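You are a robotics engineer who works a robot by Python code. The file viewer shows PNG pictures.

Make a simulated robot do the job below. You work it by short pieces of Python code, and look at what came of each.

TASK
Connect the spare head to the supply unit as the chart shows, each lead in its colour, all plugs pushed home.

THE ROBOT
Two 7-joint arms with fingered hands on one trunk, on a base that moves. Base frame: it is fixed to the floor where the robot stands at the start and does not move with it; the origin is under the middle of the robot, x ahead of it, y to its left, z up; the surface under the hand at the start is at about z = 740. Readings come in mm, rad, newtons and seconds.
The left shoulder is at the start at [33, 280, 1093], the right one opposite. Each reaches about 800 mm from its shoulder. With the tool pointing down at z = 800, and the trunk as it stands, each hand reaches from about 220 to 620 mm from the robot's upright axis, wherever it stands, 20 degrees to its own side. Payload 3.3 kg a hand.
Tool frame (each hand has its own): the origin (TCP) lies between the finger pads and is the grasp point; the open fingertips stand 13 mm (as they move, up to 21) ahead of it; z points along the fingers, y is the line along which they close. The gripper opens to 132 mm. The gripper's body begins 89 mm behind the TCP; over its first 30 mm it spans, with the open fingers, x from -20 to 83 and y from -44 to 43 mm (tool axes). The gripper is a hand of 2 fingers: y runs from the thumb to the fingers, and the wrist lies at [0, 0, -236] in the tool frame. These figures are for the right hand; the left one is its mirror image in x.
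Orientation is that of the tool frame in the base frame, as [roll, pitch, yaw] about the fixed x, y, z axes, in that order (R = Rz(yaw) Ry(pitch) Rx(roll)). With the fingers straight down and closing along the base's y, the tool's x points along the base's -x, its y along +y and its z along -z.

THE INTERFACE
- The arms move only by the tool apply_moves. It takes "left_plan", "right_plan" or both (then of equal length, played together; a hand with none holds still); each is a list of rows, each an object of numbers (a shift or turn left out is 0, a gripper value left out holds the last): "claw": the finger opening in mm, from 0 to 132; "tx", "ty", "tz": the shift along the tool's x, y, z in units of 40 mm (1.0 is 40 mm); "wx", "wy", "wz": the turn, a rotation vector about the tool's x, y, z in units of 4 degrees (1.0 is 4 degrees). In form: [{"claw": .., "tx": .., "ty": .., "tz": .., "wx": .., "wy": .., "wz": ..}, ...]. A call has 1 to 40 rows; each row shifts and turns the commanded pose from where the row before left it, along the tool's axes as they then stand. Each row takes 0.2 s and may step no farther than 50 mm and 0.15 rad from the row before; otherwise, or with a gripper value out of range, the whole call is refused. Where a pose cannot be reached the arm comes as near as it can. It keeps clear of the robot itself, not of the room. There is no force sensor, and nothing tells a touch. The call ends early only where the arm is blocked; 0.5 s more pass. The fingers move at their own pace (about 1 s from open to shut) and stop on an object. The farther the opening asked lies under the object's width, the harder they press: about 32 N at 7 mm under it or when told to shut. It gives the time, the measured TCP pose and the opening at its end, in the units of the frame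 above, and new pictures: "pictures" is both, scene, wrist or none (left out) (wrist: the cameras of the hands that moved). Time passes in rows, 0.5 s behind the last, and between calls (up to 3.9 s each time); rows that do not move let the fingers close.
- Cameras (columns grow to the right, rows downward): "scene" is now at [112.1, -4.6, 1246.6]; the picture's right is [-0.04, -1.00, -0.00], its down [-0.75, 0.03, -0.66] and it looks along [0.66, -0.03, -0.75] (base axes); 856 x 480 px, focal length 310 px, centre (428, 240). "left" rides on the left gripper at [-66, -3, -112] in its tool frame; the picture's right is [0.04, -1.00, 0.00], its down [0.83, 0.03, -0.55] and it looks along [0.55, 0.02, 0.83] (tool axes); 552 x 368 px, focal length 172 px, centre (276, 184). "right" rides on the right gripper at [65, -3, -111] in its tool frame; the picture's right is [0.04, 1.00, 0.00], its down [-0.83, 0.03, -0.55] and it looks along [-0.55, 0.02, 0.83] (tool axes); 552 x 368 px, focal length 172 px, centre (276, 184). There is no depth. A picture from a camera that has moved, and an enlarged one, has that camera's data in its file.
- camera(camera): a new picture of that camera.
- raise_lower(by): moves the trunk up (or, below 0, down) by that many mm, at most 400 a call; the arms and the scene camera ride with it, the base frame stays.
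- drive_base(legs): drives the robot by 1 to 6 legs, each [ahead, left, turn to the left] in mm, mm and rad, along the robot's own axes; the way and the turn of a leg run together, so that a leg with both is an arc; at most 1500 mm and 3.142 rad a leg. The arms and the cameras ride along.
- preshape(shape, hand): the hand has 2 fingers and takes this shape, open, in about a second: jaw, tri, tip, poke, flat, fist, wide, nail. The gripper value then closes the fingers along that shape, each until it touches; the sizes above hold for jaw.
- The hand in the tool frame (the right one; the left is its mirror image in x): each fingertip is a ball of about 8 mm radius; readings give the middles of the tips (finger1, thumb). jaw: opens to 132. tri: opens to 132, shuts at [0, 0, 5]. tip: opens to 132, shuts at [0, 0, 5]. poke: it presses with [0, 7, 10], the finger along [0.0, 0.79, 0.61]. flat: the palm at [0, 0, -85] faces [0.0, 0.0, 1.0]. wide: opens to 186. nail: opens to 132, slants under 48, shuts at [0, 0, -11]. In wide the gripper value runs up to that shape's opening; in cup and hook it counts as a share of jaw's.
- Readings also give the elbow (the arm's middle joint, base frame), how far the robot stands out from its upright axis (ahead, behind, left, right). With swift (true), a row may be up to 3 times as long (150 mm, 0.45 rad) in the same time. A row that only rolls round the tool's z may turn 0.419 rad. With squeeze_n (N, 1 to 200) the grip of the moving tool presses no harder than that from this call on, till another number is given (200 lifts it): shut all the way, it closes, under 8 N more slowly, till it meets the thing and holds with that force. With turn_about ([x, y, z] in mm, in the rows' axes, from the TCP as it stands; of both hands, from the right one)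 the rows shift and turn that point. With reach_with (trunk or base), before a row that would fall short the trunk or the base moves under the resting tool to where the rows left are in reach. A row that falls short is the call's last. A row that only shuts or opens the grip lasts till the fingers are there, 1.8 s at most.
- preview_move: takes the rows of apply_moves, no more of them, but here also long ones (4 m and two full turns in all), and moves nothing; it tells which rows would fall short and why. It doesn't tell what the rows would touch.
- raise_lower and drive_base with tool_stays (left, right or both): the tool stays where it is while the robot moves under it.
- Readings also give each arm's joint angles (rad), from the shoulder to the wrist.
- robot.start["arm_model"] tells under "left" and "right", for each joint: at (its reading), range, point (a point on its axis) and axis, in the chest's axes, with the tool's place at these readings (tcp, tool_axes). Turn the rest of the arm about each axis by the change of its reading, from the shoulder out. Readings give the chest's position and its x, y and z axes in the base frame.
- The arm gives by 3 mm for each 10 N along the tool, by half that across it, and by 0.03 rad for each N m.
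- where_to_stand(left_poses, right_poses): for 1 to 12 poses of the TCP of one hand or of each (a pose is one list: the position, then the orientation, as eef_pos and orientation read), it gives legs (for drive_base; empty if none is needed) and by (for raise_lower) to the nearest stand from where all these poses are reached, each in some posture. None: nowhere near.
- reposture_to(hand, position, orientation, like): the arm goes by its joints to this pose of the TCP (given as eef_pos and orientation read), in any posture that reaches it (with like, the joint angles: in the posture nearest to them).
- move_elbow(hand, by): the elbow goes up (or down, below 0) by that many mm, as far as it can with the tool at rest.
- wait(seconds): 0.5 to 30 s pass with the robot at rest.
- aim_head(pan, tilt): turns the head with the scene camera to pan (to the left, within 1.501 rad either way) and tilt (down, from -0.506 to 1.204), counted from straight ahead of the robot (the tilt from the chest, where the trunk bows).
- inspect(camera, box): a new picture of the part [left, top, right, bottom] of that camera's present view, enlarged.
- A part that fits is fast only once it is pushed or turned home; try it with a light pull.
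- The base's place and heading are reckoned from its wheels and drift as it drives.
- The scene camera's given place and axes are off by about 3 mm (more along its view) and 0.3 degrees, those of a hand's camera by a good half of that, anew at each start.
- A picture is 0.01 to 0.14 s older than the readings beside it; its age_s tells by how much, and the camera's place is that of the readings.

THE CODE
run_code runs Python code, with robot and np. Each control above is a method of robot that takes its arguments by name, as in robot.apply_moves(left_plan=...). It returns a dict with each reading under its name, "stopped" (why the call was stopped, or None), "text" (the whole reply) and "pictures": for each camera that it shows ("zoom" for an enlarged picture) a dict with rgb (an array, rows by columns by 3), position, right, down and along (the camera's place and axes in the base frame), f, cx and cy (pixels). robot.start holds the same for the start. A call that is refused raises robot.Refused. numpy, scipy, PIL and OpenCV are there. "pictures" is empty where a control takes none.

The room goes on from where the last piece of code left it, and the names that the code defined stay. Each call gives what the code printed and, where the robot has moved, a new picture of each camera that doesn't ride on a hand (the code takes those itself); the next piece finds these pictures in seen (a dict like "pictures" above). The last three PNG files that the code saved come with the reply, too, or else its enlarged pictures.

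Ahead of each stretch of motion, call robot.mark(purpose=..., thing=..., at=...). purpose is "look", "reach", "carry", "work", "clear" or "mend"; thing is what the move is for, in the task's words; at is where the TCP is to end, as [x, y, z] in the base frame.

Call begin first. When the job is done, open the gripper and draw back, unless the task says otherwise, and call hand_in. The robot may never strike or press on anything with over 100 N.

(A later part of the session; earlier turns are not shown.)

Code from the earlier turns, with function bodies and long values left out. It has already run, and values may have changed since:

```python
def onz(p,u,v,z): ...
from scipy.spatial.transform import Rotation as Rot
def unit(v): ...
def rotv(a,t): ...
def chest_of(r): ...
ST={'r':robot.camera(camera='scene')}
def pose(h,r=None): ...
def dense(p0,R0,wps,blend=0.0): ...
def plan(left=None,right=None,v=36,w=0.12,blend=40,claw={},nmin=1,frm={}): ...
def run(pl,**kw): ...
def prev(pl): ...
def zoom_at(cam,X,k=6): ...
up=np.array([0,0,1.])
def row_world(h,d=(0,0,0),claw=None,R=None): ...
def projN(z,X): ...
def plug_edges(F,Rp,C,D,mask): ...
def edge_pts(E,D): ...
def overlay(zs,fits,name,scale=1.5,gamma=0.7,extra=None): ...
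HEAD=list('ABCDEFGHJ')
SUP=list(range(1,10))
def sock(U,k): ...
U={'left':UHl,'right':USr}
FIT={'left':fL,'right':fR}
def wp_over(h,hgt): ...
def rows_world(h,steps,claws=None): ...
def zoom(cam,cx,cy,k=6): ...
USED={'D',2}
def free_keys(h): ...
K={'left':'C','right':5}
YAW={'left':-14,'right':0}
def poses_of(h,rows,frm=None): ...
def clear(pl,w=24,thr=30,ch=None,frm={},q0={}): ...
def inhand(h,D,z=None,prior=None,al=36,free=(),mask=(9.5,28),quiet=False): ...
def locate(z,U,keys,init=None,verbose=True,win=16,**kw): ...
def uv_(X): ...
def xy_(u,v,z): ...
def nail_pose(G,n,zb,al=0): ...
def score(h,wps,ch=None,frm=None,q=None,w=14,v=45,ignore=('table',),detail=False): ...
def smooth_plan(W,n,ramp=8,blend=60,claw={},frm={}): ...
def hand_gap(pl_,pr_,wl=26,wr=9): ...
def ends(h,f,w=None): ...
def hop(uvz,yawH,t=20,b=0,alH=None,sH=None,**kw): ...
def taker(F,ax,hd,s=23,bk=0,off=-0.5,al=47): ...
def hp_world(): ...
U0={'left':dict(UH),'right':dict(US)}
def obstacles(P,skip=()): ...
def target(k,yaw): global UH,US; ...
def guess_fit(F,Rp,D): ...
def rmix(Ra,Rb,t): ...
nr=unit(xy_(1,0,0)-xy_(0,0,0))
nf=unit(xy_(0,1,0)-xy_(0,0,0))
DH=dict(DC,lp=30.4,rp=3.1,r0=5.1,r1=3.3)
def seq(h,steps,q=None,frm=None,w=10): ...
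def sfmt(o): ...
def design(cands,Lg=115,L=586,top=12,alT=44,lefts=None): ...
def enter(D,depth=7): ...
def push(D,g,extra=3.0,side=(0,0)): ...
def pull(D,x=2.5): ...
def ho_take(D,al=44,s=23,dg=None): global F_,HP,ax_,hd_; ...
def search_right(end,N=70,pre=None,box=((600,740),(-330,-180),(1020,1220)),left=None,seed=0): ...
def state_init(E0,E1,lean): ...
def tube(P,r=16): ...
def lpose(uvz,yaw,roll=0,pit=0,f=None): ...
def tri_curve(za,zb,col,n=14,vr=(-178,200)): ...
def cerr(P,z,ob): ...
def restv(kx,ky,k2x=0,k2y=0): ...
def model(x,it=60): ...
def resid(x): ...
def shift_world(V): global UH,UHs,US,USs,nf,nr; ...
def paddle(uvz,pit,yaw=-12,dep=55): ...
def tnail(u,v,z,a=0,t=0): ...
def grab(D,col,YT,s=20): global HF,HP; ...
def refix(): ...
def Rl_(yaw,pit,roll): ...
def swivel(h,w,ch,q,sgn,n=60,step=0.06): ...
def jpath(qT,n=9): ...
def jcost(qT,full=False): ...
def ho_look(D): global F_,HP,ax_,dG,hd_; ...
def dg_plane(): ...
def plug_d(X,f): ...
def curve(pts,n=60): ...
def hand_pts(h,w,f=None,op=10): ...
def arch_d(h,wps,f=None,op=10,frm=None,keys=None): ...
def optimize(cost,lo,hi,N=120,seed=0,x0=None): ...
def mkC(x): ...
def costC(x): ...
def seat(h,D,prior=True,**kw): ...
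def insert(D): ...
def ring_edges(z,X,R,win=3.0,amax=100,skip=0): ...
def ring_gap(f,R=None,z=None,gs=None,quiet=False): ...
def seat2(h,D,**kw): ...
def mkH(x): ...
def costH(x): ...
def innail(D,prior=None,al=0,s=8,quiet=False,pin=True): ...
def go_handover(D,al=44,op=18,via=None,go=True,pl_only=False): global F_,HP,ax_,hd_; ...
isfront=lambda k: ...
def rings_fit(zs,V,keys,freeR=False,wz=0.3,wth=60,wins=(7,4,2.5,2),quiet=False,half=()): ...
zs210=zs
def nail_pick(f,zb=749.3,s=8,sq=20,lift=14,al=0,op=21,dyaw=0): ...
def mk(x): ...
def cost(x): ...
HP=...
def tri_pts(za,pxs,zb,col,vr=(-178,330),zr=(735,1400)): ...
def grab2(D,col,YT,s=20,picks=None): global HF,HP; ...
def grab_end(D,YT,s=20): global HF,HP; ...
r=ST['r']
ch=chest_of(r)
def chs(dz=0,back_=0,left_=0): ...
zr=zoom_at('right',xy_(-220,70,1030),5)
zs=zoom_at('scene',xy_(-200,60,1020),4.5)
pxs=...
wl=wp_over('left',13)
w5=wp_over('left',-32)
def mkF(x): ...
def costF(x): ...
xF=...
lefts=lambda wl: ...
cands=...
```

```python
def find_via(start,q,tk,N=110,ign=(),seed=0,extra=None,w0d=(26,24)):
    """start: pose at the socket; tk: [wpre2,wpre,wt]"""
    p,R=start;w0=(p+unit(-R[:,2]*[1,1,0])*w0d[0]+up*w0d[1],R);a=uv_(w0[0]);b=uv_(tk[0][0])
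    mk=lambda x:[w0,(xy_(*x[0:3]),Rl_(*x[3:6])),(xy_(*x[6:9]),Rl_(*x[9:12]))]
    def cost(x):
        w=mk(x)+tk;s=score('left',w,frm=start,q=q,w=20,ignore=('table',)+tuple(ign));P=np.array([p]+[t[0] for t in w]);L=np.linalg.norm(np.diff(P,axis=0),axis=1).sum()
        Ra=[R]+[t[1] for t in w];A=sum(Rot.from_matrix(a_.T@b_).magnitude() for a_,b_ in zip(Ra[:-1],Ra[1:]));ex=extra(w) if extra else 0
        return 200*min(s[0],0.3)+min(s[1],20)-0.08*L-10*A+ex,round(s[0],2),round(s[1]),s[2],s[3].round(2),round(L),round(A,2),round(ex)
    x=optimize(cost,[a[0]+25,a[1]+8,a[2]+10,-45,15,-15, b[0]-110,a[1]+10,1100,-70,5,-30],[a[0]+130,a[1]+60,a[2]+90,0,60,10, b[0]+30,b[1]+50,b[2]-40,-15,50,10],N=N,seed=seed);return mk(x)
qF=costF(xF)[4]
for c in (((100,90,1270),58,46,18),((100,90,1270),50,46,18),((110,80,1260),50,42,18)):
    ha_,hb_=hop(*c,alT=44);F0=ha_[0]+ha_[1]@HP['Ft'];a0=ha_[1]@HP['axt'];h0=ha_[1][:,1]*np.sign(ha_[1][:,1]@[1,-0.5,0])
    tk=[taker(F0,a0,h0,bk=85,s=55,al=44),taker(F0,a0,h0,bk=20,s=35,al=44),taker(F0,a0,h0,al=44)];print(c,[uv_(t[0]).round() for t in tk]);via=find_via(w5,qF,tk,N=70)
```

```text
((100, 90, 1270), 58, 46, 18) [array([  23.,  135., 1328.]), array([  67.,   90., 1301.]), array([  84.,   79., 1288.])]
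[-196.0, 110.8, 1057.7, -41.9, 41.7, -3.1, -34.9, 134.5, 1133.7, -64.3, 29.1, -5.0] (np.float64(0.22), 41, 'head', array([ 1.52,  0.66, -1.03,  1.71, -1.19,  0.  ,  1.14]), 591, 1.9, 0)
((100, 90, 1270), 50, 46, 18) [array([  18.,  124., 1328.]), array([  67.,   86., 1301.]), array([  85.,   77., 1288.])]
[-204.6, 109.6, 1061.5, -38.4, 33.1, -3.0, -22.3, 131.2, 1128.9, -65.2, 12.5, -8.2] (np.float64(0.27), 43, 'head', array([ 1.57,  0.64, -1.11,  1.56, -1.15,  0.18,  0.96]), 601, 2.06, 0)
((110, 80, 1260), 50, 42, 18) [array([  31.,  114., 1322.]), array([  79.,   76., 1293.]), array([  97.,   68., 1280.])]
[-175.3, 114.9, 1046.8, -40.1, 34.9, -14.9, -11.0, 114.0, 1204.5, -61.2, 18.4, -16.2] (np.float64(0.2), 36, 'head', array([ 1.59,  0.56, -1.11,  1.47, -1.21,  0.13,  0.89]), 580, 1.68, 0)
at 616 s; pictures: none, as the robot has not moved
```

```python
def check(h,D,prior=True):
    f=inhand(h,D,prior=FIT[h] if prior else None,al=40);FIT[h]=f;k=K[h];X=sock(U[h],k);grp=HEAD if k in HEAD else SUP
    z=zoom_at(h,X,1.7);z2=zoom_at(h,X+up*8,3.6);keys=[j for j in grp if np.linalg.norm(sock(U[h],j)-X)<100]
    V,px=locate(z,U[h],free_keys(h)+[k]);print('   by holes',f['tip']-sock(V,k))
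    if np.linalg.norm(sock(V,k)-X)>9 or len(px)==0:V=U[h]
    W,ov=rings_fit([z,z2],dict(V,th=U0['right']['th'] if len(px)<3 else V['th']),keys);print('   by rings',f['tip']-sock(W,k))
    W=dict(W);vd=unit(X-z['position']);W['o']=W['o']-vd*0.8;U[h]=W;d=f['tip']-sock(W,k);f['ov']=(z,ov[0] if ov else None)
    print(h,'tip minus hole',d,'tilt deg',np.degrees(f['ax'][:2]));return f,z,d
def look1(D):
    f,z,d=check('left',D);zz=zoom_at('left',f['F']-f['ax']*(D['lp']-10),3.0)
    ff=dict(uv=projN(zz,f['F']+edge_pts(plug_edges(f['F'],f['R'],zz['position'],f['D'],(9.5,28)),f['D'])[0]@f['R'].T)[::3],ok=[True]*999)
    overlay([zz,z],[ff,f['ov'][1]],'a.png',extra=[[f['tip'],sock(U['left'],K['left'])],None],scale=1.3);return d
ha_,hb_=hop((105,85,1268),51,45,18,alT=44)
pl=plan(left=mkF(xF),right=[ha_],v=28,w=0.085,blend=50)
clear(pl,w=10);r=prev(pl);PL=poses_of('left',pl['left_plan']);PR=poses_of('right',pl['right_plan'])
dd=[int(np.linalg.norm(ends('left',FIT['left'],a)[0]-ends('right',HP,b)[0])) for a,b in zip(PL,PR)];print(dd)
print([uv_(a[0]+a[1]@FIT['left']['tipt']).round().astype(int).tolist() for a in PL[-7:]])
if 'short' not in r['text'] and max(dd[1:])<550:
    robot.mark(purpose='carry',thing='blue hose plug to head socket F',at=wl[0].tolist());run(pl);d=look1(DH)
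```

```text
left margin 0.31 {} end q [0.81, 1.39, -1.13, 2.04, -0.64, -0.66, 0.41] elb [ 377.  411. 1333.]
right margin 0.31 {} end q [1.54, 0.28, -1.41, 1.44, -0.6, 0.03, 0.18] elb [ 314. -510. 1377.]
{'left_plan': 22, 'right_plan': 22} every row is in reach
left fingertips at the last pose, as now bent (base frame): [[683.0, 181.0, 1054.0], [687.0, 204.0, 1054.0]]
right fingertips at the last pose, as now bent (base frame): [[622.0, -166.0, 1277.0], [639.0, -182.0, 1272.0]]
[550, 530, 505, 479, 454, 430, 408, 391, 378, 369, 361, 355, 352, 354, 363, 373, 382, 391, 400, 409, 414, 417]
[[-205, 112, 1026], [-220, 103, 1024], [-235, 95, 1022], [-249, 85, 1018], [-260, 75, 1013], [-266, 66, 1006], [-269, 62, 1003]]
left [682.9, 193.2, 1058.7] [3.11, -0.738, -0.157] w 10.2 q [0.79, 1.4, -1.1, 2.06, -0.66, -0.65, 0.42] elb [374.9, 412.7, 1335.7]
right [635.8, -164.1, 1269.9] [2.675, 1.063, -2.752] w 8.7 q [1.56, 0.29, -1.43, 1.47, -0.59, 0.03, 0.2] elb [311.5, -515.3, 1379.9]
t 622.0 base [123.8, -94.3, -0.308] chest [127.1, -98.3, 1377.7] stopped None
["left joints allow a turn about the tool's z of: [3.316, -2.618]", "right joints allow a turn about the tool's z of: [3.491, -3.84]"]
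left tip_t [-34.62  -0.74  39.32] alpha 47.1 side -1.2 s 18.1 off -2.2 roll -1 inl 0.68 rms 0.30 
holes ['G', 'J', 'F'] o [748.33 204.94 990.33] th -5.75 rms 0.059
   by holes [-2.01  1.66 15.99]
rings [('A', 61), ('B', 51), ('C', 61), ('F', 61), ('G', 61), ('H', 41), ('A', 61), ('B', 54), ('C', 55), ('F', 61), ('G', 61)] o [748.22 204.99 989.96] th -5.57 Rfront 10.37 med 0.25
   by rings [-1.95  1.81 16.35]
left tip minus hole [-1.35  1.68 15.83] tilt deg [0.62 0.03]
at 622 s; pictures: scene, a.png
```

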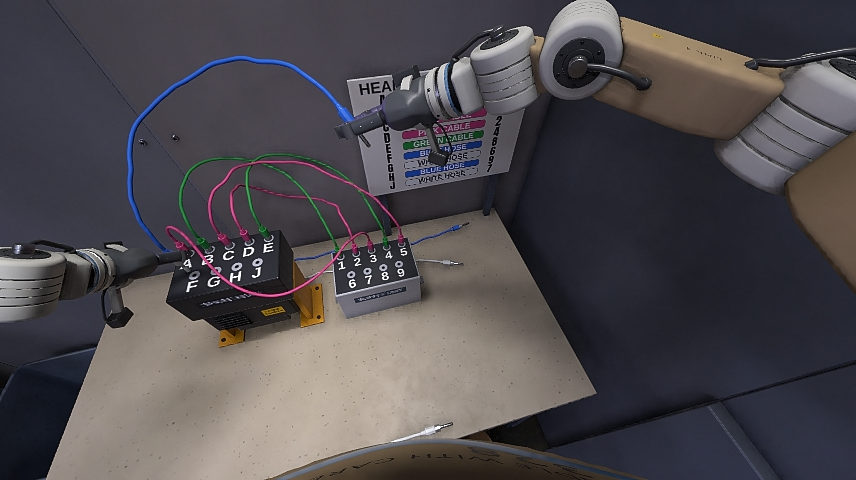

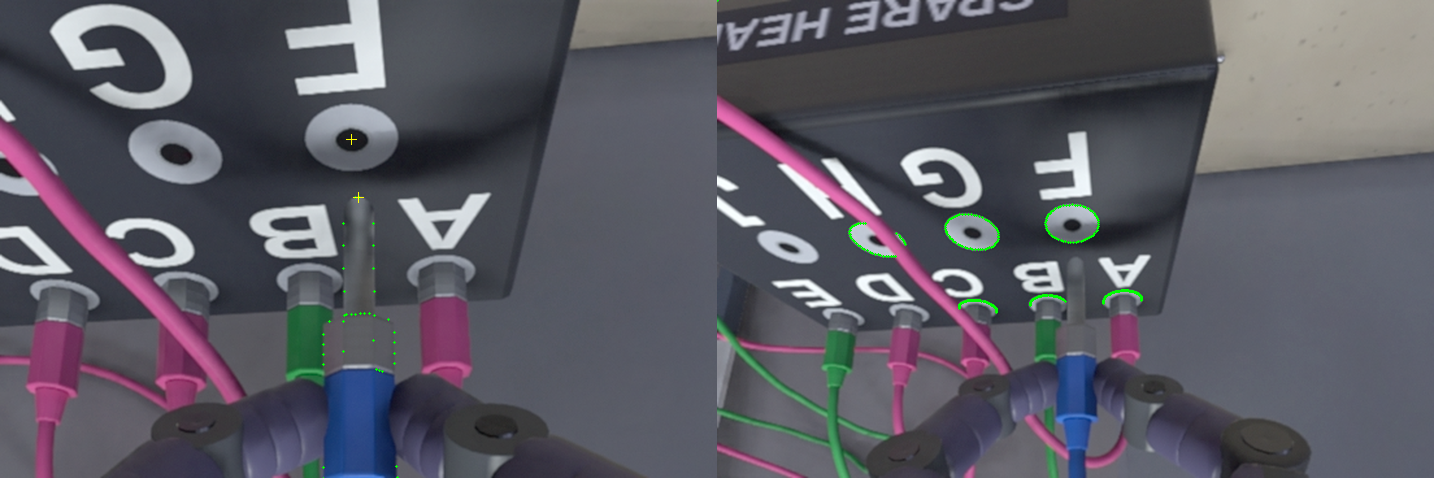

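```python
D=DH
g,d=enter(D,20);f=FIT['left'];overlay([f['zr'],f['z']],[f['ring'],f],'a.png',scale=1.3);print('lag',pose('left')[0][2]-ST['zc'])
```

```text
left [682.9, 190.4, 1023.8] [3.114, -0.753, -0.155] w 10.3 q [0.75, 1.36, -1.22, 1.99, -0.43, -0.68, 0.29] elb [374.5, 405.3, 1324.5]
right [635.5, -164.1, 1269.9] [2.675, 1.063, -2.752] w 8.7 q [1.56, 0.29, -1.43, 1.46, -0.59, 0.03, 0.2] elb [310.8, -512.3, 1376.6]
t 624.1 base [123.8, -94.3, -0.308] chest [127.1, -98.3, 1379.3] stopped None
["left joints allow a turn about the tool's z of: [3.316, -2.793]"]
left tip_t [-33.87  -0.67  40.77] alpha 46.4 side -1.1 s 18.6 off -0.1 roll -1 inl 0.68 rms 0.38 
  ring: gap 12.96 R 10.40 side -0.01 n 61 rms 0.23
  gap 12.96 tilt [ 0.4  -0.06] ring minus model [ 1.07 -1.42 -2.15] tcp [ 682.9  190.4 1023.8]
lag 0.9452061827530542
at 624 s; pictures: scene, a.png
```

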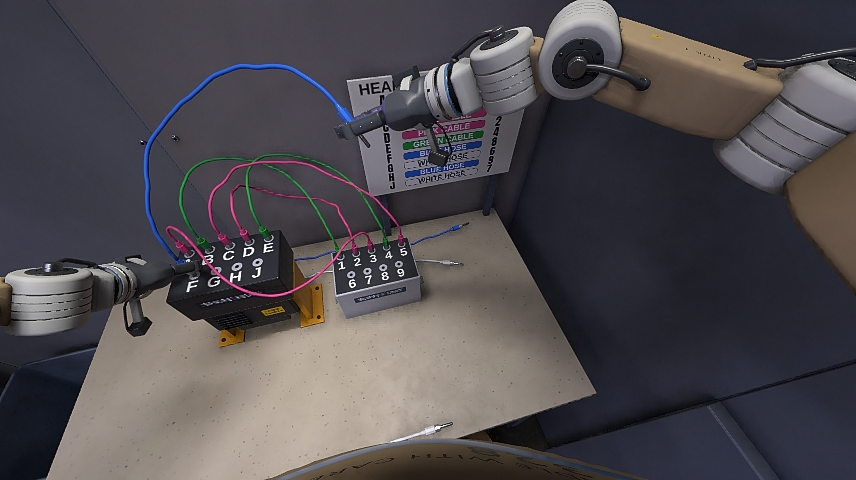

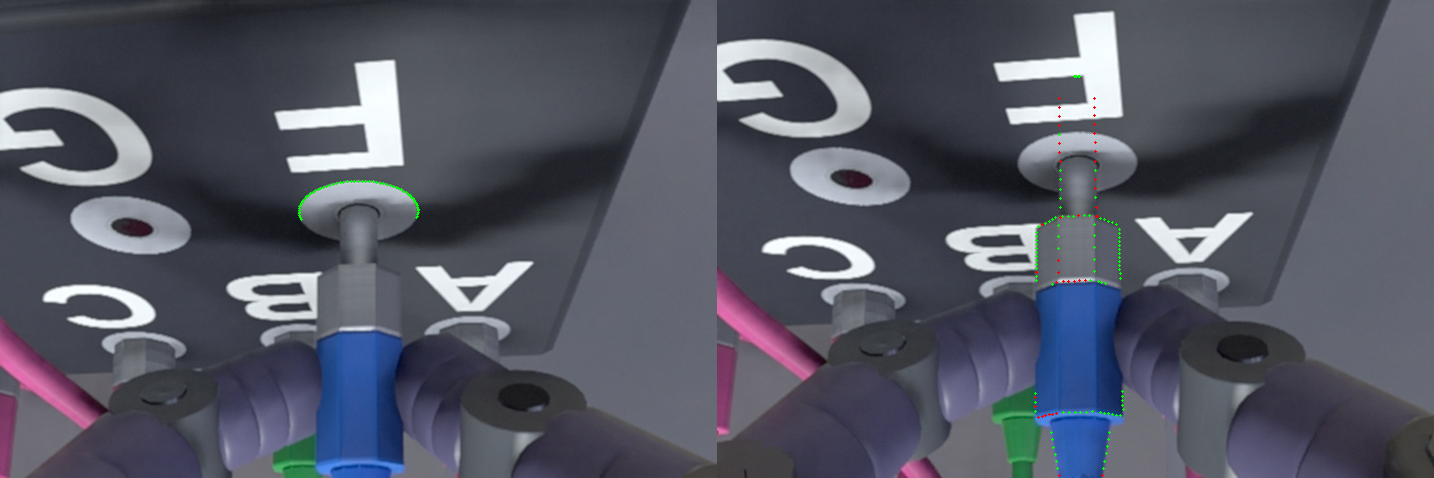

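```python
g,d=push(D,g,extra=3.5);f=FIT['left'];ims=[f['zr']];fs=[f['ring']]
if g<0.6:
    g,d=pull(D,2.8);f=FIT['left'];ims.append(f['zr']);fs.append(f['ring'])
overlay(ims,fs,'a.png',scale=1.3)
```

```text
left [683.2, 192.2, 1011.1] [3.115, -0.755, -0.154] w 11.0 q [0.72, 1.34, -1.24, 1.96, -0.36, -0.68, 0.24] elb [378.0, 406.2, 1316.7]
right [637.3, -165.9, 1269.6] [2.675, 1.063, -2.752] w 8.7 q [1.56, 0.29, -1.43, 1.46, -0.59, 0.03, 0.2] elb [311.2, -510.9, 1377.6]
t 625.7 base [123.8, -94.3, -0.308] chest [124.9, -98.7, 1379.3] stopped None
["left joints allow a turn about the tool's z of: [3.316, -2.793]"]
left tip_t [-35.12  -0.97  37.6 ] alpha 45.2 side -1.2 s 17.3 off -2.2 roll -1 inl 0.57 rms 0.33 
  ring: gap 0.19 R 10.20 side 0.08 n 61 rms 0.20
  gap 0.19 tilt [ 1.47 -0.36] ring minus model [-0.86  0.99 -0.64] tcp [ 683.2  192.2 1011.1]
  preload 4.7
left [683.7, 191.5, 1011.9] [3.116, -0.749, -0.155] w 10.9 q [0.73, 1.34, -1.23, 1.97, -0.39, -0.68, 0.26] elb [376.6, 404.7, 1319.7]
right [636.7, -164.3, 1269.3] [2.675, 1.061, -2.752] w 8.7 q [1.56, 0.29, -1.43, 1.46, -0.59, 0.03, 0.2] elb [313.5, -514.9, 1378.5]
t 626.5 base [123.8, -94.3, -0.308] chest [126.1, -99.2, 1379.2] stopped None
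["left joints allow a turn about the tool's z of: [3.316, -2.793]"]
left tip_t [-35.09  -0.91  38.73] alpha 46.1 side -1.0 s 18.0 off -2.1 roll -1 inl 0.56 rms 0.29 
  ring: gap 0.20 R 10.21 side 0.08 n 61 rms 0.25
  gap 0.20 tilt [ 0.99 -0.14] ring minus model [-0.14  0.27 -0.65] tcp [ 683.7  191.5 1011.9]
  pull 2.0
at 627 s; pictures: scene, a.png
```

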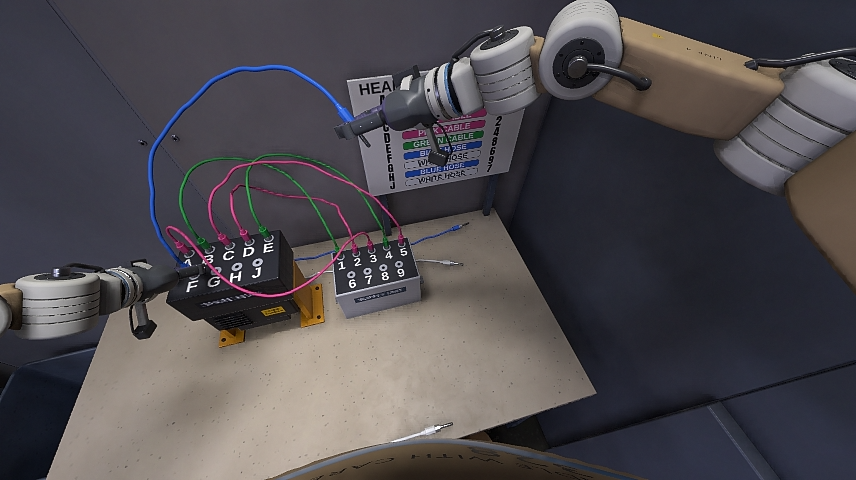

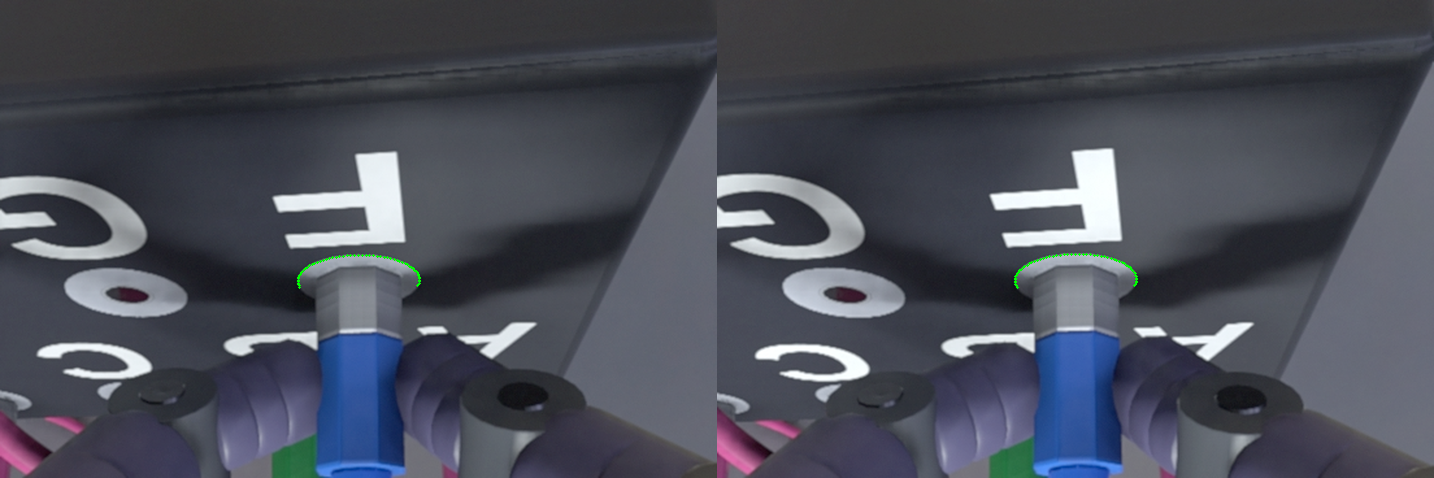

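```python
ST['zc']+=1.4;run({'left_plan':rows_world('left',[(0,0,1.4)])+[{}]});g,d=seat2('left',DH);print('pull',ST['zc']-pose('left')[0][2])
if g<0.5:
    USED.add('F');HP=innail(DH,prior=HP);F_,ax_,hd_=hp_world()
    tk=[taker(F_,ax_,hd_,bk=85,s=55,al=44),taker(F_,ax_,hd_,bk=20,s=35,al=44),taker(F_,ax_,hd_,al=44)]
    via=find_via(pose('left'),np.array(ST['r']['left_joint angles']),tk,N=110,ign=('plugF',))
    zs=zoom_at('scene',xy_(-100,30,1200),1.5);zr=zoom('right',276,184,1.0);overlay([HP['z'],zs,zr],[HP,None,None],'a.png',scale=1.0)
```

```text
left [683.5, 191.6, 1012.3] [3.116, -0.746, -0.157] w 10.5 q [0.73, 1.34, -1.23, 1.97, -0.39, -0.68, 0.26] elb [376.6, 404.7, 1319.7]
right [636.6, -164.5, 1269.5] [2.675, 1.061, -2.752] w 8.7 q [1.56, 0.29, -1.43, 1.47, -0.59, 0.03, 0.2] elb [310.8, -515.4, 1377.8]
t 627.5 base [123.8, -94.3, -0.308] chest [126.6, -99.0, 1379.3] stopped None
["left joints allow a turn about the tool's z of: [3.316, -2.793]"]
left tip_t [-35.16  -0.84  39.08] alpha 46.3 side -0.9 s 18.3 off -2.1 roll -1 inl 0.59 rms 0.31 
  ring: gap 0.16 R 10.20 side 0.14 n 61 rms 0.23
  gap 0.16 tilt [ 0.97 -0.01] ring minus model [-0.35  0.3  -0.52] tcp [ 683.5  191.6 1012.3]
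pull 3.0
helper F_t [  8.68  -0.31 -13.42] alpha -19.1 side -1.1 s 9.0 off 0.6 roll -1 inl 0.69 depth fix 2.4999999999999662
[-153.2, 95.8, 1076.8, -45.0, 15.0, -15.0, -38.3, 120.2, 1136.3, -68.0, 9.9, -15.6] (np.float64(0.3), 45, 'head', array([ 1.6 ,  0.64, -1.17,  1.57, -1.11,  0.17,  0.99]), 582, 2.06, 0)
at 628 s; pictures: scene, a.png
```

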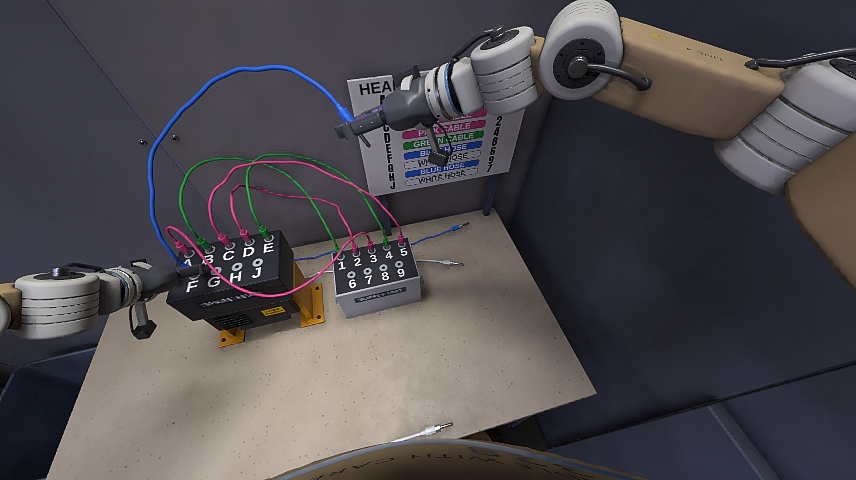

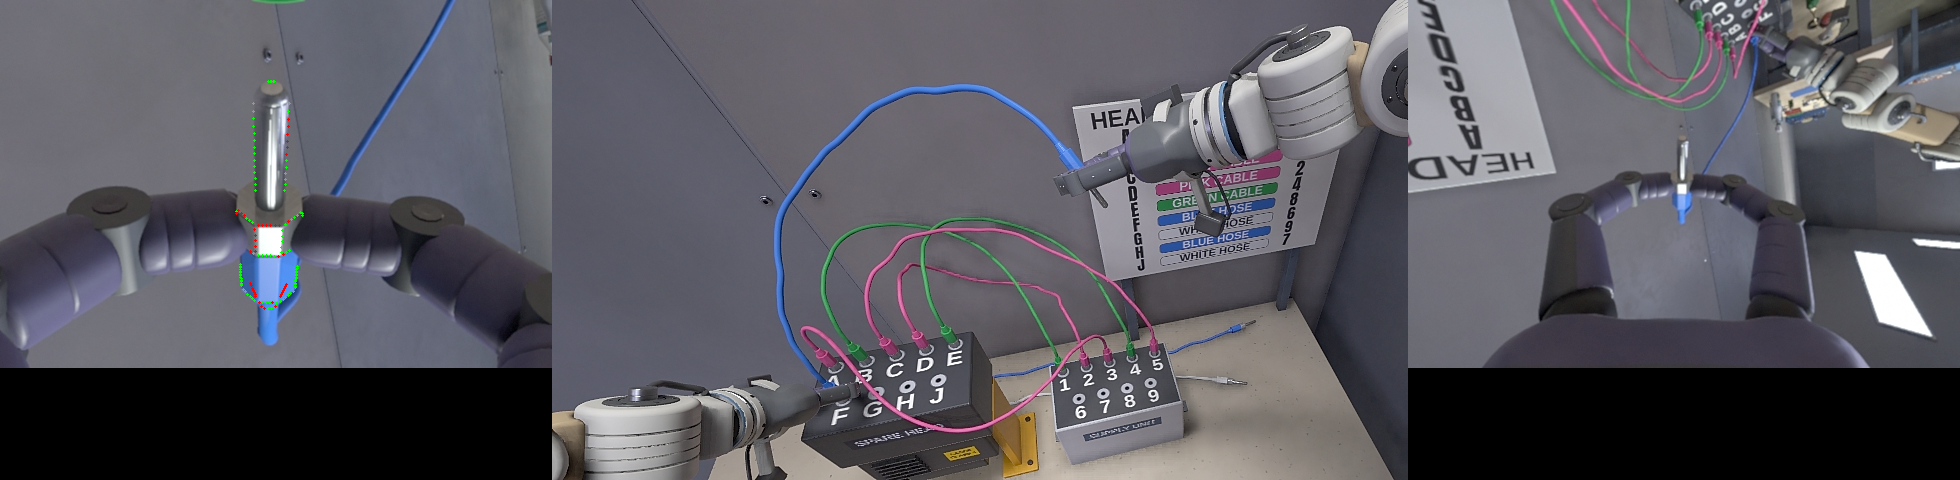

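```python
print(tri_pts(zs,[(x-552,y) for x,y in [(790,340),(779,270),(790,190),(830,135),(890,95),(950,88),(1000,98),(1040,125)]],zr,'blue'))
go_handover(DH,via=via,op=19)
```

```text
[[[-208, 127, 1177], [-273, 46, 1101]], [[-247, 11, 1175]], [[-206, -33, 1240]], [[-143, -45, 1286]], [[-69, -41, 1319]], [[-9, -21, 1327]], [[39, 19, 1329]], [[70, 48, 1313]]]
helper F_t [  8.66  -0.3  -13.39] alpha -19.1 side -1.1 s 9.0 off 0.6 roll -1 inl 0.71 depth fix 2.599999999999966
{'left_plan': 21} every row is in reach
left fingertips at the last pose, as now bent (base frame): [[628.0, -154.0, 1306.0], [636.0, -139.0, 1290.0]]
left margin 0.30 {'head': (9.3, 0, 0), 'plugA': (37.4, 0, 0), 'plugF': (0.2, 1, 0), 'plugB': (40.1, 0, 8)} end q [1.62, 0.7, -1.15, 1.63, -1.13, 0.2, 1.03] elb [ 507.  251. 1402.]
[335, 337, 344, 330, 316, 303, 291, 277, 248, 218, 188, 156, 125, 99, 76, 56, 43, 39, 23, 10, 11, 10]
{'left_plan': 20} every row is in reach
left fingertips at the last pose, as now bent (base frame): [[635.0, -172.0, 1294.0], [643.0, -158.0, 1278.0]]
left [631.6, -144.7, 1299.9] [2.303, -0.361, -0.172] w 27.8 q [1.64, 0.71, -1.14, 1.66, -1.13, 0.2, 1.04] elb [502.7, 250.8, 1403.1]
right [637.1, -165.4, 1269.3] [2.675, 1.063, -2.752] w 8.9 q [1.56, 0.29, -1.42, 1.47, -0.59, 0.02, 0.21] elb [311.4, -510.2, 1379.3]
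t 633.5 base [123.8, -94.3, -0.308] chest [128.0, -100.5, 1376.0] stopped None
["left joints allow a turn about the tool's z of: [4.363, -2.094]"]
helper F_t [  8.65  -0.5  -13.39] alpha -18.4 side -1.2 s 9.0 off 0.5 roll -2 inl 0.65 depth fix 2.3999999999999666
dG [-0.7  -0.27 -0.67] (np.float64(111.69573198039875), 0, -5)
at 634 s; pictures: scene, a.png
```

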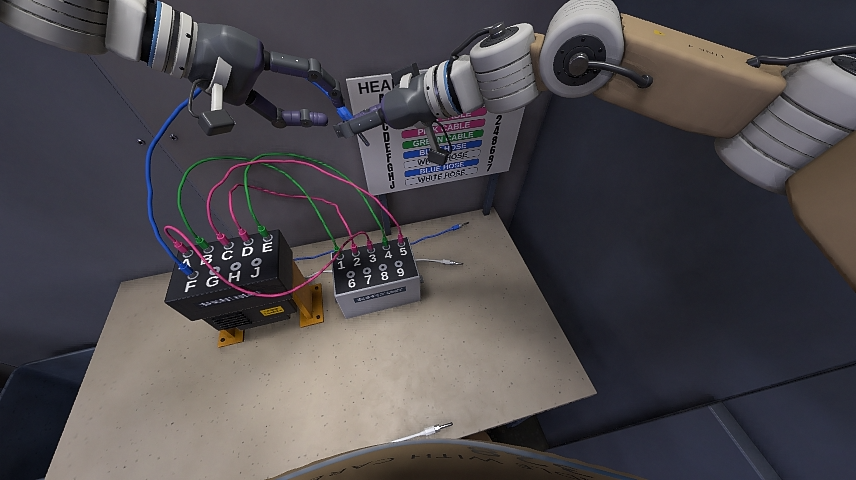

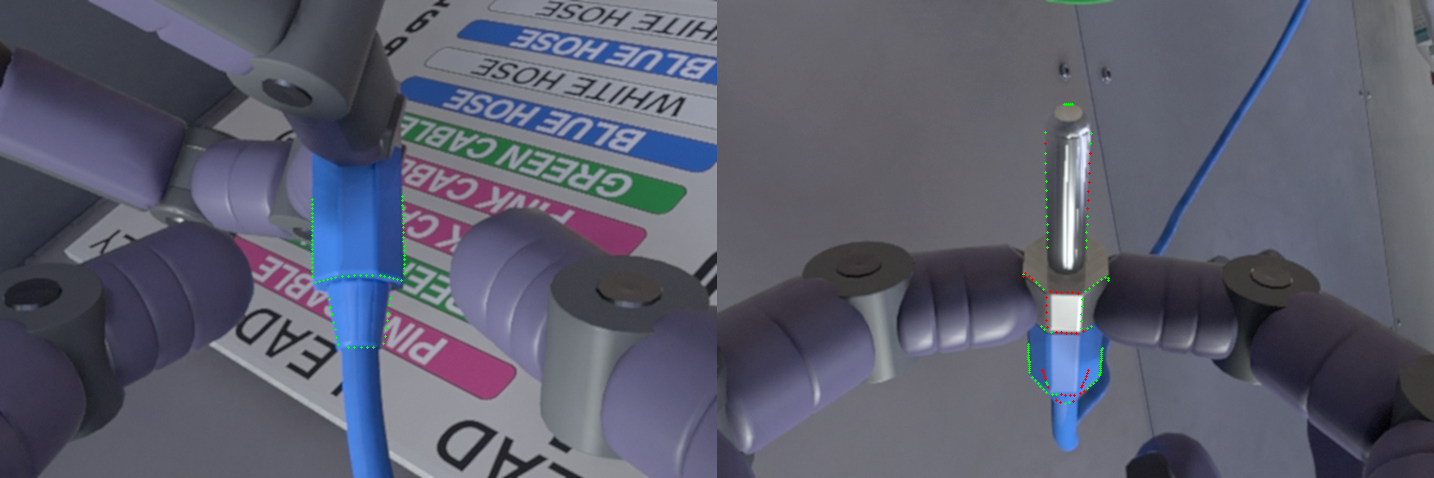

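```python
ho_take(DH,dg=dg_plane(),s=22.5)
```

```text
left [637.4, -162.5, 1287.1] [2.311, -0.361, -0.178] w 27.8 q [1.62, 0.65, -1.17, 1.6, -1.11, 0.17, 1.02] elb [510.0, 233.0, 1398.1]
right [637.0, -165.4, 1269.3] [2.675, 1.063, -2.752] w 8.6 q [1.56, 0.29, -1.42, 1.47, -0.59, 0.02, 0.21] elb [311.4, -510.2, 1379.3]
t 634.8 base [123.8, -94.3, -0.308] chest [128.0, -100.6, 1376.0] stopped None
["left joints allow a turn about the tool's z of: [4.538, -2.094]"]
helper F_t [  8.69  -0.37 -13.42] alpha -19.3 side -1.1 s 9.0 off 0.6 roll -2 inl 0.58 depth fix 3.099999999999964
ball minus plug: s 22.6 ahead -2.1 side -0.7
at 635 s; pictures: scene, a.png
```

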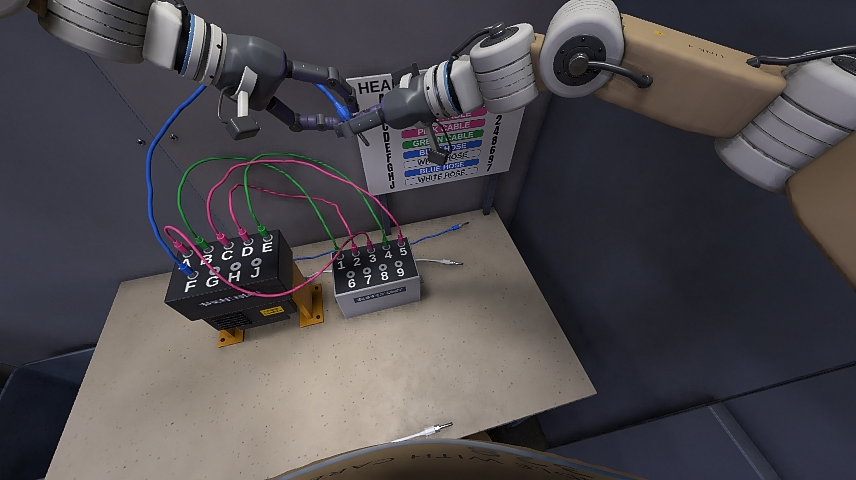

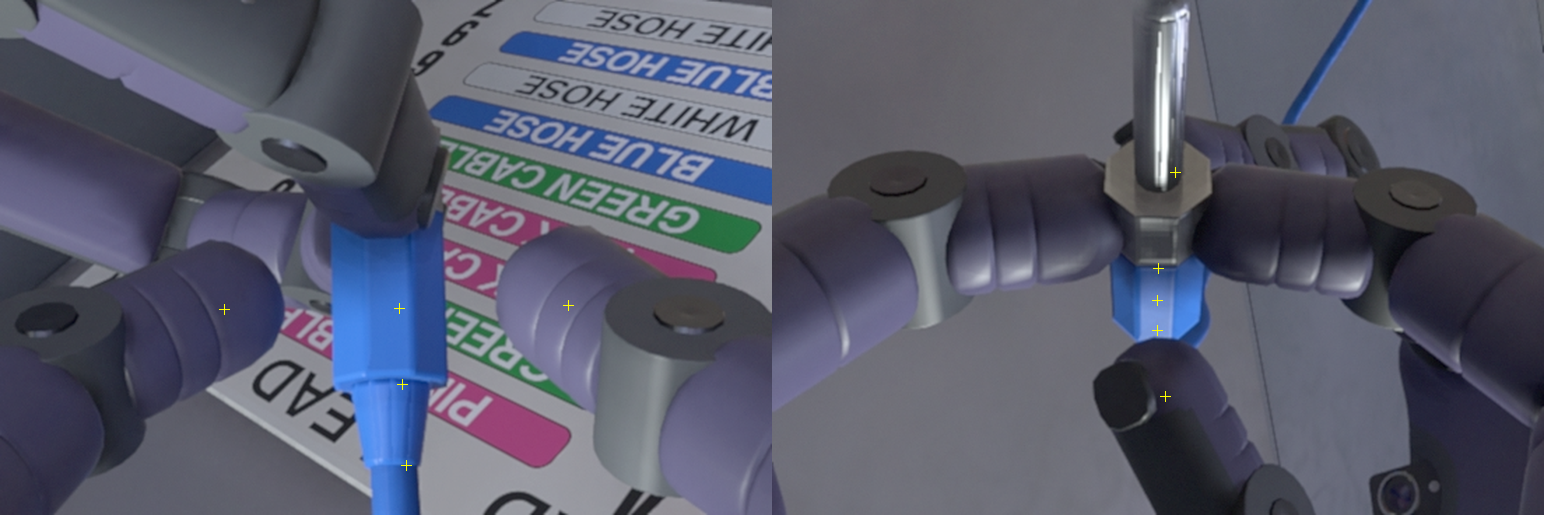

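```python
Fho=F_+dg_plane()*0.7
run({'left_plan':[row_world('left',hd_*1.3),{},{'claw':0},{},{}]})
target(8,-10);U['left']=dict(o=np.array([717.4,-82.0,869.2]),th=np.radians(-5.5),P=40.49)
FIT['left']=guess_fit(Fho,pose('right')[1]@HP['Rt'],DH);f=FIT['left'];print(f['Ft'],f['al'])
pl0,Rl0=pose('left')
for yaw in (-4,-10,-16):
    YAW['left']=yaw;w4=wp_over('left',13);w5=wp_over('left',-34)
    wl=[(xy_(125,70,1170),rmix(Rl0,w4[1],0.3)),(xy_(125,66,1040),rmix(Rl0,w4[1],0.7)),(w4[0]+up*35+nr*6,w4[1]),w4,w5]
    o,q=seq('left',[('arm',wl)]);print(yaw,sfmt(o),q.round(2),robot.preview_move(**plan(left=wl))['text'][:60])
zs=zoom_at('scene',np.array([289,-180,746.]),6);overlay([zs,zoom('left',276,166,4.5)],[None,None],'a.png',scale=1.0)
```

```text
left [638.6, -164.0, 1284.8] [2.311, -0.361, -0.178] w 11.9 q [1.62, 0.65, -1.17, 1.6, -1.11, 0.17, 1.02] elb [508.8, 236.0, 1401.5]
right [636.9, -165.3, 1269.7] [2.675, 1.063, -2.752] w 8.7 q [1.56, 0.29, -1.42, 1.47, -0.59, 0.02, 0.21] elb [312.1, -513.0, 1378.2]
t 637.5 base [123.8, -94.3, -0.308] chest [128.0, -100.6, 1376.0] stopped None
["left joints allow a turn about the tool's z of: [4.538, -2.094]"]
[-16.17   0.67  19.98] 44.073187618319416
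-4 0.23 8 supply [ 1.13 -0.18 -1.99  0.84 -0.71 -0.93  1.14] every row is in reach
left fingertips at the last pose, as n
-10 0.32 8 supply [ 1.15 -0.08 -2.01  0.99 -0.61 -0.94  1.03] every row is in reach
left fingertips at the last pose, as n
-16 0.39 8 supply [ 1.16  0.   -2.02  1.09 -0.48 -0.93  0.87] every row is in reach
left fingertips at the last pose, as n
at 638 s; pictures: scene, a.png
```

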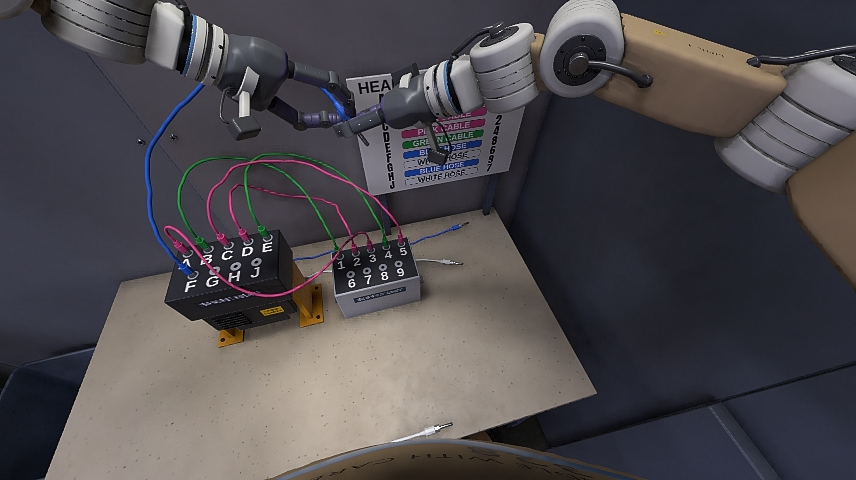

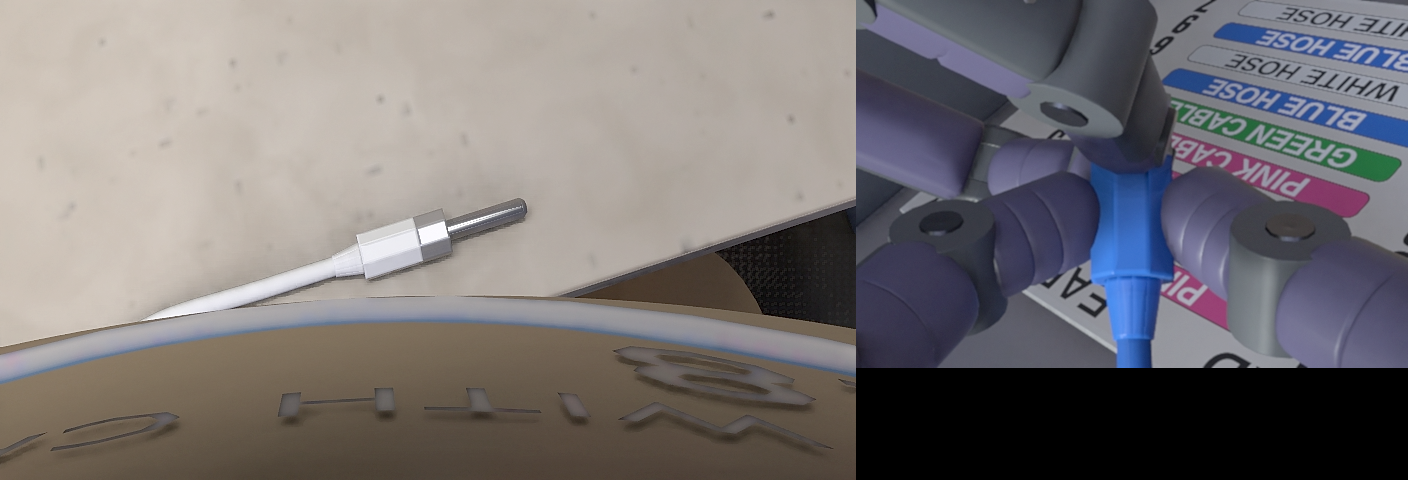

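```python
a=onz(zs,527,207,747);b=onz(zs,333,267,748.5);nw=unit((a-b)*[1,1,0]);Fw=a-nw*30.4;print(a,b,np.linalg.norm(a-b),Fw,nw,uv_(Fw))
Gw=Fw-8*nw;pr0,Rr0=pose('right')
def release_helper(extra,d=None):
    p,R=pose('right');d=d or (50 if HP['D']['lp']<15 else 68);v=unit(-(R@HP['axt'])-0.3*R[:,2]);return [(p+v*d,R)]+extra
for al in (8,0,-8,-16):
  for dy in (0,15):
    n_=rotv(up,np.radians(dy))@nw
    w=nail_pose(Gw,n_,782,al);w2=nail_pose(Gw,n_,749.3,al)
    wps=release_helper([])+[(np.array([590,-270,1150.]),rmix(Rr0,w[1],0.5)),(np.array([430,-300,900.]),w[1]),w,w2]
    o,q=seq('right',[('arm',wps)]);t=robot.preview_move(**plan(right=wps,v=44,w=0.14))['text'];print(al,dy,sfmt(o),q.round(2),t[:400].split('\nright fingertips')[0])
```

```text
[ 285.74 -217.36  747.  ] [ 293.   -145.06  748.5 ] 72.67489725364644 [ 288.78 -187.11  747.  ] [-0.1  -0.99 -0.  ] [146.14 419.52 747.  ]
8 0 0.01 31 rwall [ 0.78 -0.39 -2.2   0.78 -0.99 -0.45 -0.45] right hand would fall short: row 18, 19, 20, 21 (row 18: the arm would meet the robot's body; short by 27.0 mm and 0.0 rad; the last pose is in reach with the trunk moved by -50.0 mm; with reach_with the robot looks for a place from which the rows are in reach)
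8 15 0.02 29 rwall [ 0.8  -0.38 -2.25  0.84 -0.97 -0.47 -0.64] right hand would fall short: row 18, 19, 20, 21 (row 18: the arm would meet the robot's body; short by 11.0 mm and 0.0 rad; the last pose is in reach with the trunk moved by -150.0 mm; with reach_with the robot looks for a place from which the rows are in reach)
0 0 0.13 30 rwall [ 0.9  -0.28 -2.3   1.04 -0.81 -0.38 -0.35] right hand would fall short: row 20 (row 20: the arm would meet the robot's body; short by 16.0 mm and 0.0 rad; another posture of the arm reaches the last pose; with reach_with the robot looks for a place from which the rows are in reach)
0 15 0.11 29 rwall [ 0.91 -0.29 -2.34  1.04 -0.8  -0.36 -0.58] right hand would fall short: row 20 (row 20: the arm would meet the robot's body; short by 16.0 mm and 0.0 rad; another posture of the arm reaches the last pose; with reach_with the robot looks for a place from which the rows are in reach)
-8 0 0.27 28 rwall [ 0.92 -0.13 -2.27  1.18 -0.64 -0.4  -0.45] every row is in reach
-8 15 0.24 28 rwall [ 0.94 -0.16 -2.31  1.15 -0.65 -0.32 -0.68] every row is in reach
-16 0 0.34 28 rwall [ 0.9   0.01 -2.22  1.25 -0.48 -0.36 -0.63] every row is in reach
-16 15 0.29 27 rwall [ 0.94 -0.05 -2.27  1.18 -0.52 -0.23 -0.81] every row is in reach
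at 638 s; pictures: scene
```

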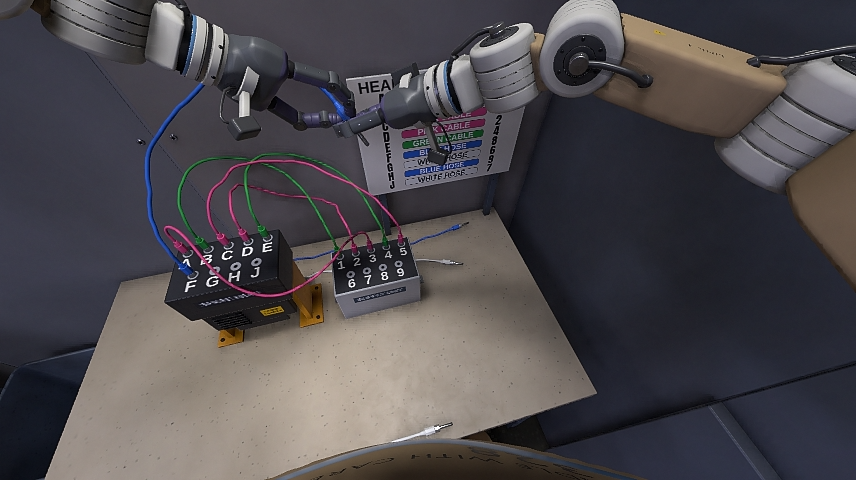

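```python
def release_helper(extra,d=50):
    p,R=pose('right');v=unit(-(R@HP['axt'])-0.3*R[:,2]);return [(p+v*d,R)]+extra
def both_after_handover(wr,wl,nl=20,delay=8,op=30):
    pr=plan(right=wr,v=38,w=0.125,blend=40)['right_plan'];plf=smooth_plan({'left':wl},nl,ramp=5,blend=60)['left_plan']
    pr=[{'claw':op},{}]+pr;plf=[{}]*delay+plf;N=max(len(pr),len(plf));pl={'left_plan':plf+[{}]*(N-len(plf)),'right_plan':pr+[{}]*(N-len(pr))}
    PL=poses_of('left',pl['left_plan']);PR=poses_of('right',pl['right_plan']);print([int(hand_gap(a,b,10,30)[0]) for a,b in zip(PL,PR)])
    clear(pl,w=12,thr=60);r=prev(pl);return pl,'short' not in r['text']
ALW=-9;YAW['left']=-12
wh=nail_pose(Gw,nw,783,ALW)
wr=search_right((np.array([420,-300,930.]),wh[1]),N=50,box=((520,660),(-330,-190),(1060,1220)))
wr=wr+[(wh[0]+up*40+[25,-15,0],wh[1]),wh];print(score('right',wr)[:3])
w4=wp_over('left',13)
wl=[(xy_(115,62,1190),rmix(Rl0,w4[1],0.25)),(xy_(122,62,1060),rmix(Rl0,w4[1],0.62)),(w4[0]+up*38+nr*6,w4[1]),w4]
print(score('left',wl)[:3],arch_d('left',wl,FIT['left']))
pl,ok=both_after_handover(wr,wl,delay=10)
```

```text
(np.float64(0.4971745607862519), np.float64(49.469828419426335), 'rwall') [ 581.13 -215.48 1220.      0.46   -0.41]
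(np.float64(0.29216578636168095), np.float64(49.251086824012816), 'rwall')
(np.float64(0.4027294010178397), np.float64(46.31617651561657), 'plug3') 23.175661049595703
[10, 10, 18, 40, 55, 61, 67, 75, 100, 125, 146, 163, 175, 180, 184, 189, 195, 191, 182, 176, 175, 178, 181, 178, 169, 146, 131, 126, 123, 122]
left margin 0.36 {'supply': (55.5, 29, 8), 'plug3': (46.5, 29, 0), 'plug4': (49.4, 29, 8)} end q [1.17, 0.03, -1.88, 1.22, -0.76, -1.03, 1.04] elb [ 477.   64. 1254.]
right margin 0.29 {'table': (18.2, 29, 0), 'rwall': (46.5, 3, 23)} end q [0.95, -0.11, -2.25, 1.35, -0.69, -0.43, -0.36] elb [ 287. -389. 1195.]
{'left_plan': 30, 'right_plan': 30} every row is in reach
left fingertips at the last pose, as now bent (base frame): [[646.0, -188.0, 937.0], [650.0, -165.0, 938.0]]
right fingertips at the last pose, as now bent (base frame): [[276.0, -177.0, 785.0], [300.0, -180.0, 785.0]]
at 638 s; pictures: scene
```

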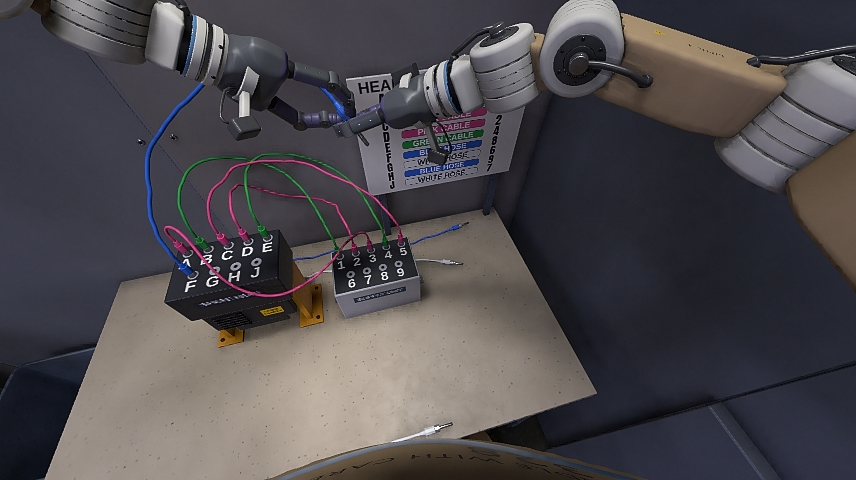

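```python
robot.mark(purpose='carry',thing='blue hose plug to supply socket 8',at=w4[0].tolist())
run(pl);d=look1(DH)
```

```text
left [644.1, -175.8, 939.0] [-3.127, -0.807, -0.224] w 11.8 q [1.16, 0.04, -1.88, 1.24, -0.74, -1.04, 1.03] elb [474.6, 64.0, 1259.1]
right [288.9, -175.2, 772.6] [3.139, 0.156, -1.673] w 29.9 q [0.92, -0.1, -2.21, 1.33, -0.72, -0.45, -0.39] elb [277.6, -390.5, 1192.1]
t 645.3 base [123.8, -94.3, -0.308] chest [127.7, -101.4, 1378.3] stopped None
["left joints allow a turn about the tool's z of: [4.712, -4.189]", "right joints allow a turn about the tool's z of: [0.0, -0.873]"]
left tip_t [-38.23  -0.21  39.96] alpha 42.1 side -1.1 s 21.2 off 0.1 roll -1 inl 0.83 rms 0.35 
holes [6, 7, 9, 8] o [718.53 -82.44 868.4 ] th -5.58 rms 0.064
   by holes [-1.41  1.7  15.36]
rings [(2, 61), (3, 61), (4, 61), (5, 61), (6, 61), (7, 61), (8, 61), (9, 61), (2, 61), (3, 61), (4, 52), (5, 61), (7, 61), (8, 61), (9, 61)] o [718.84 -82.63 868.01] th -5.67 Rfront 10.37 med 0.25
   by rings [-1.58  1.79 15.75]
left tip minus hole [-0.96  1.64 15.26] tilt deg [ 1.3  -2.01]
at 645 s; pictures: scene, a.png
```

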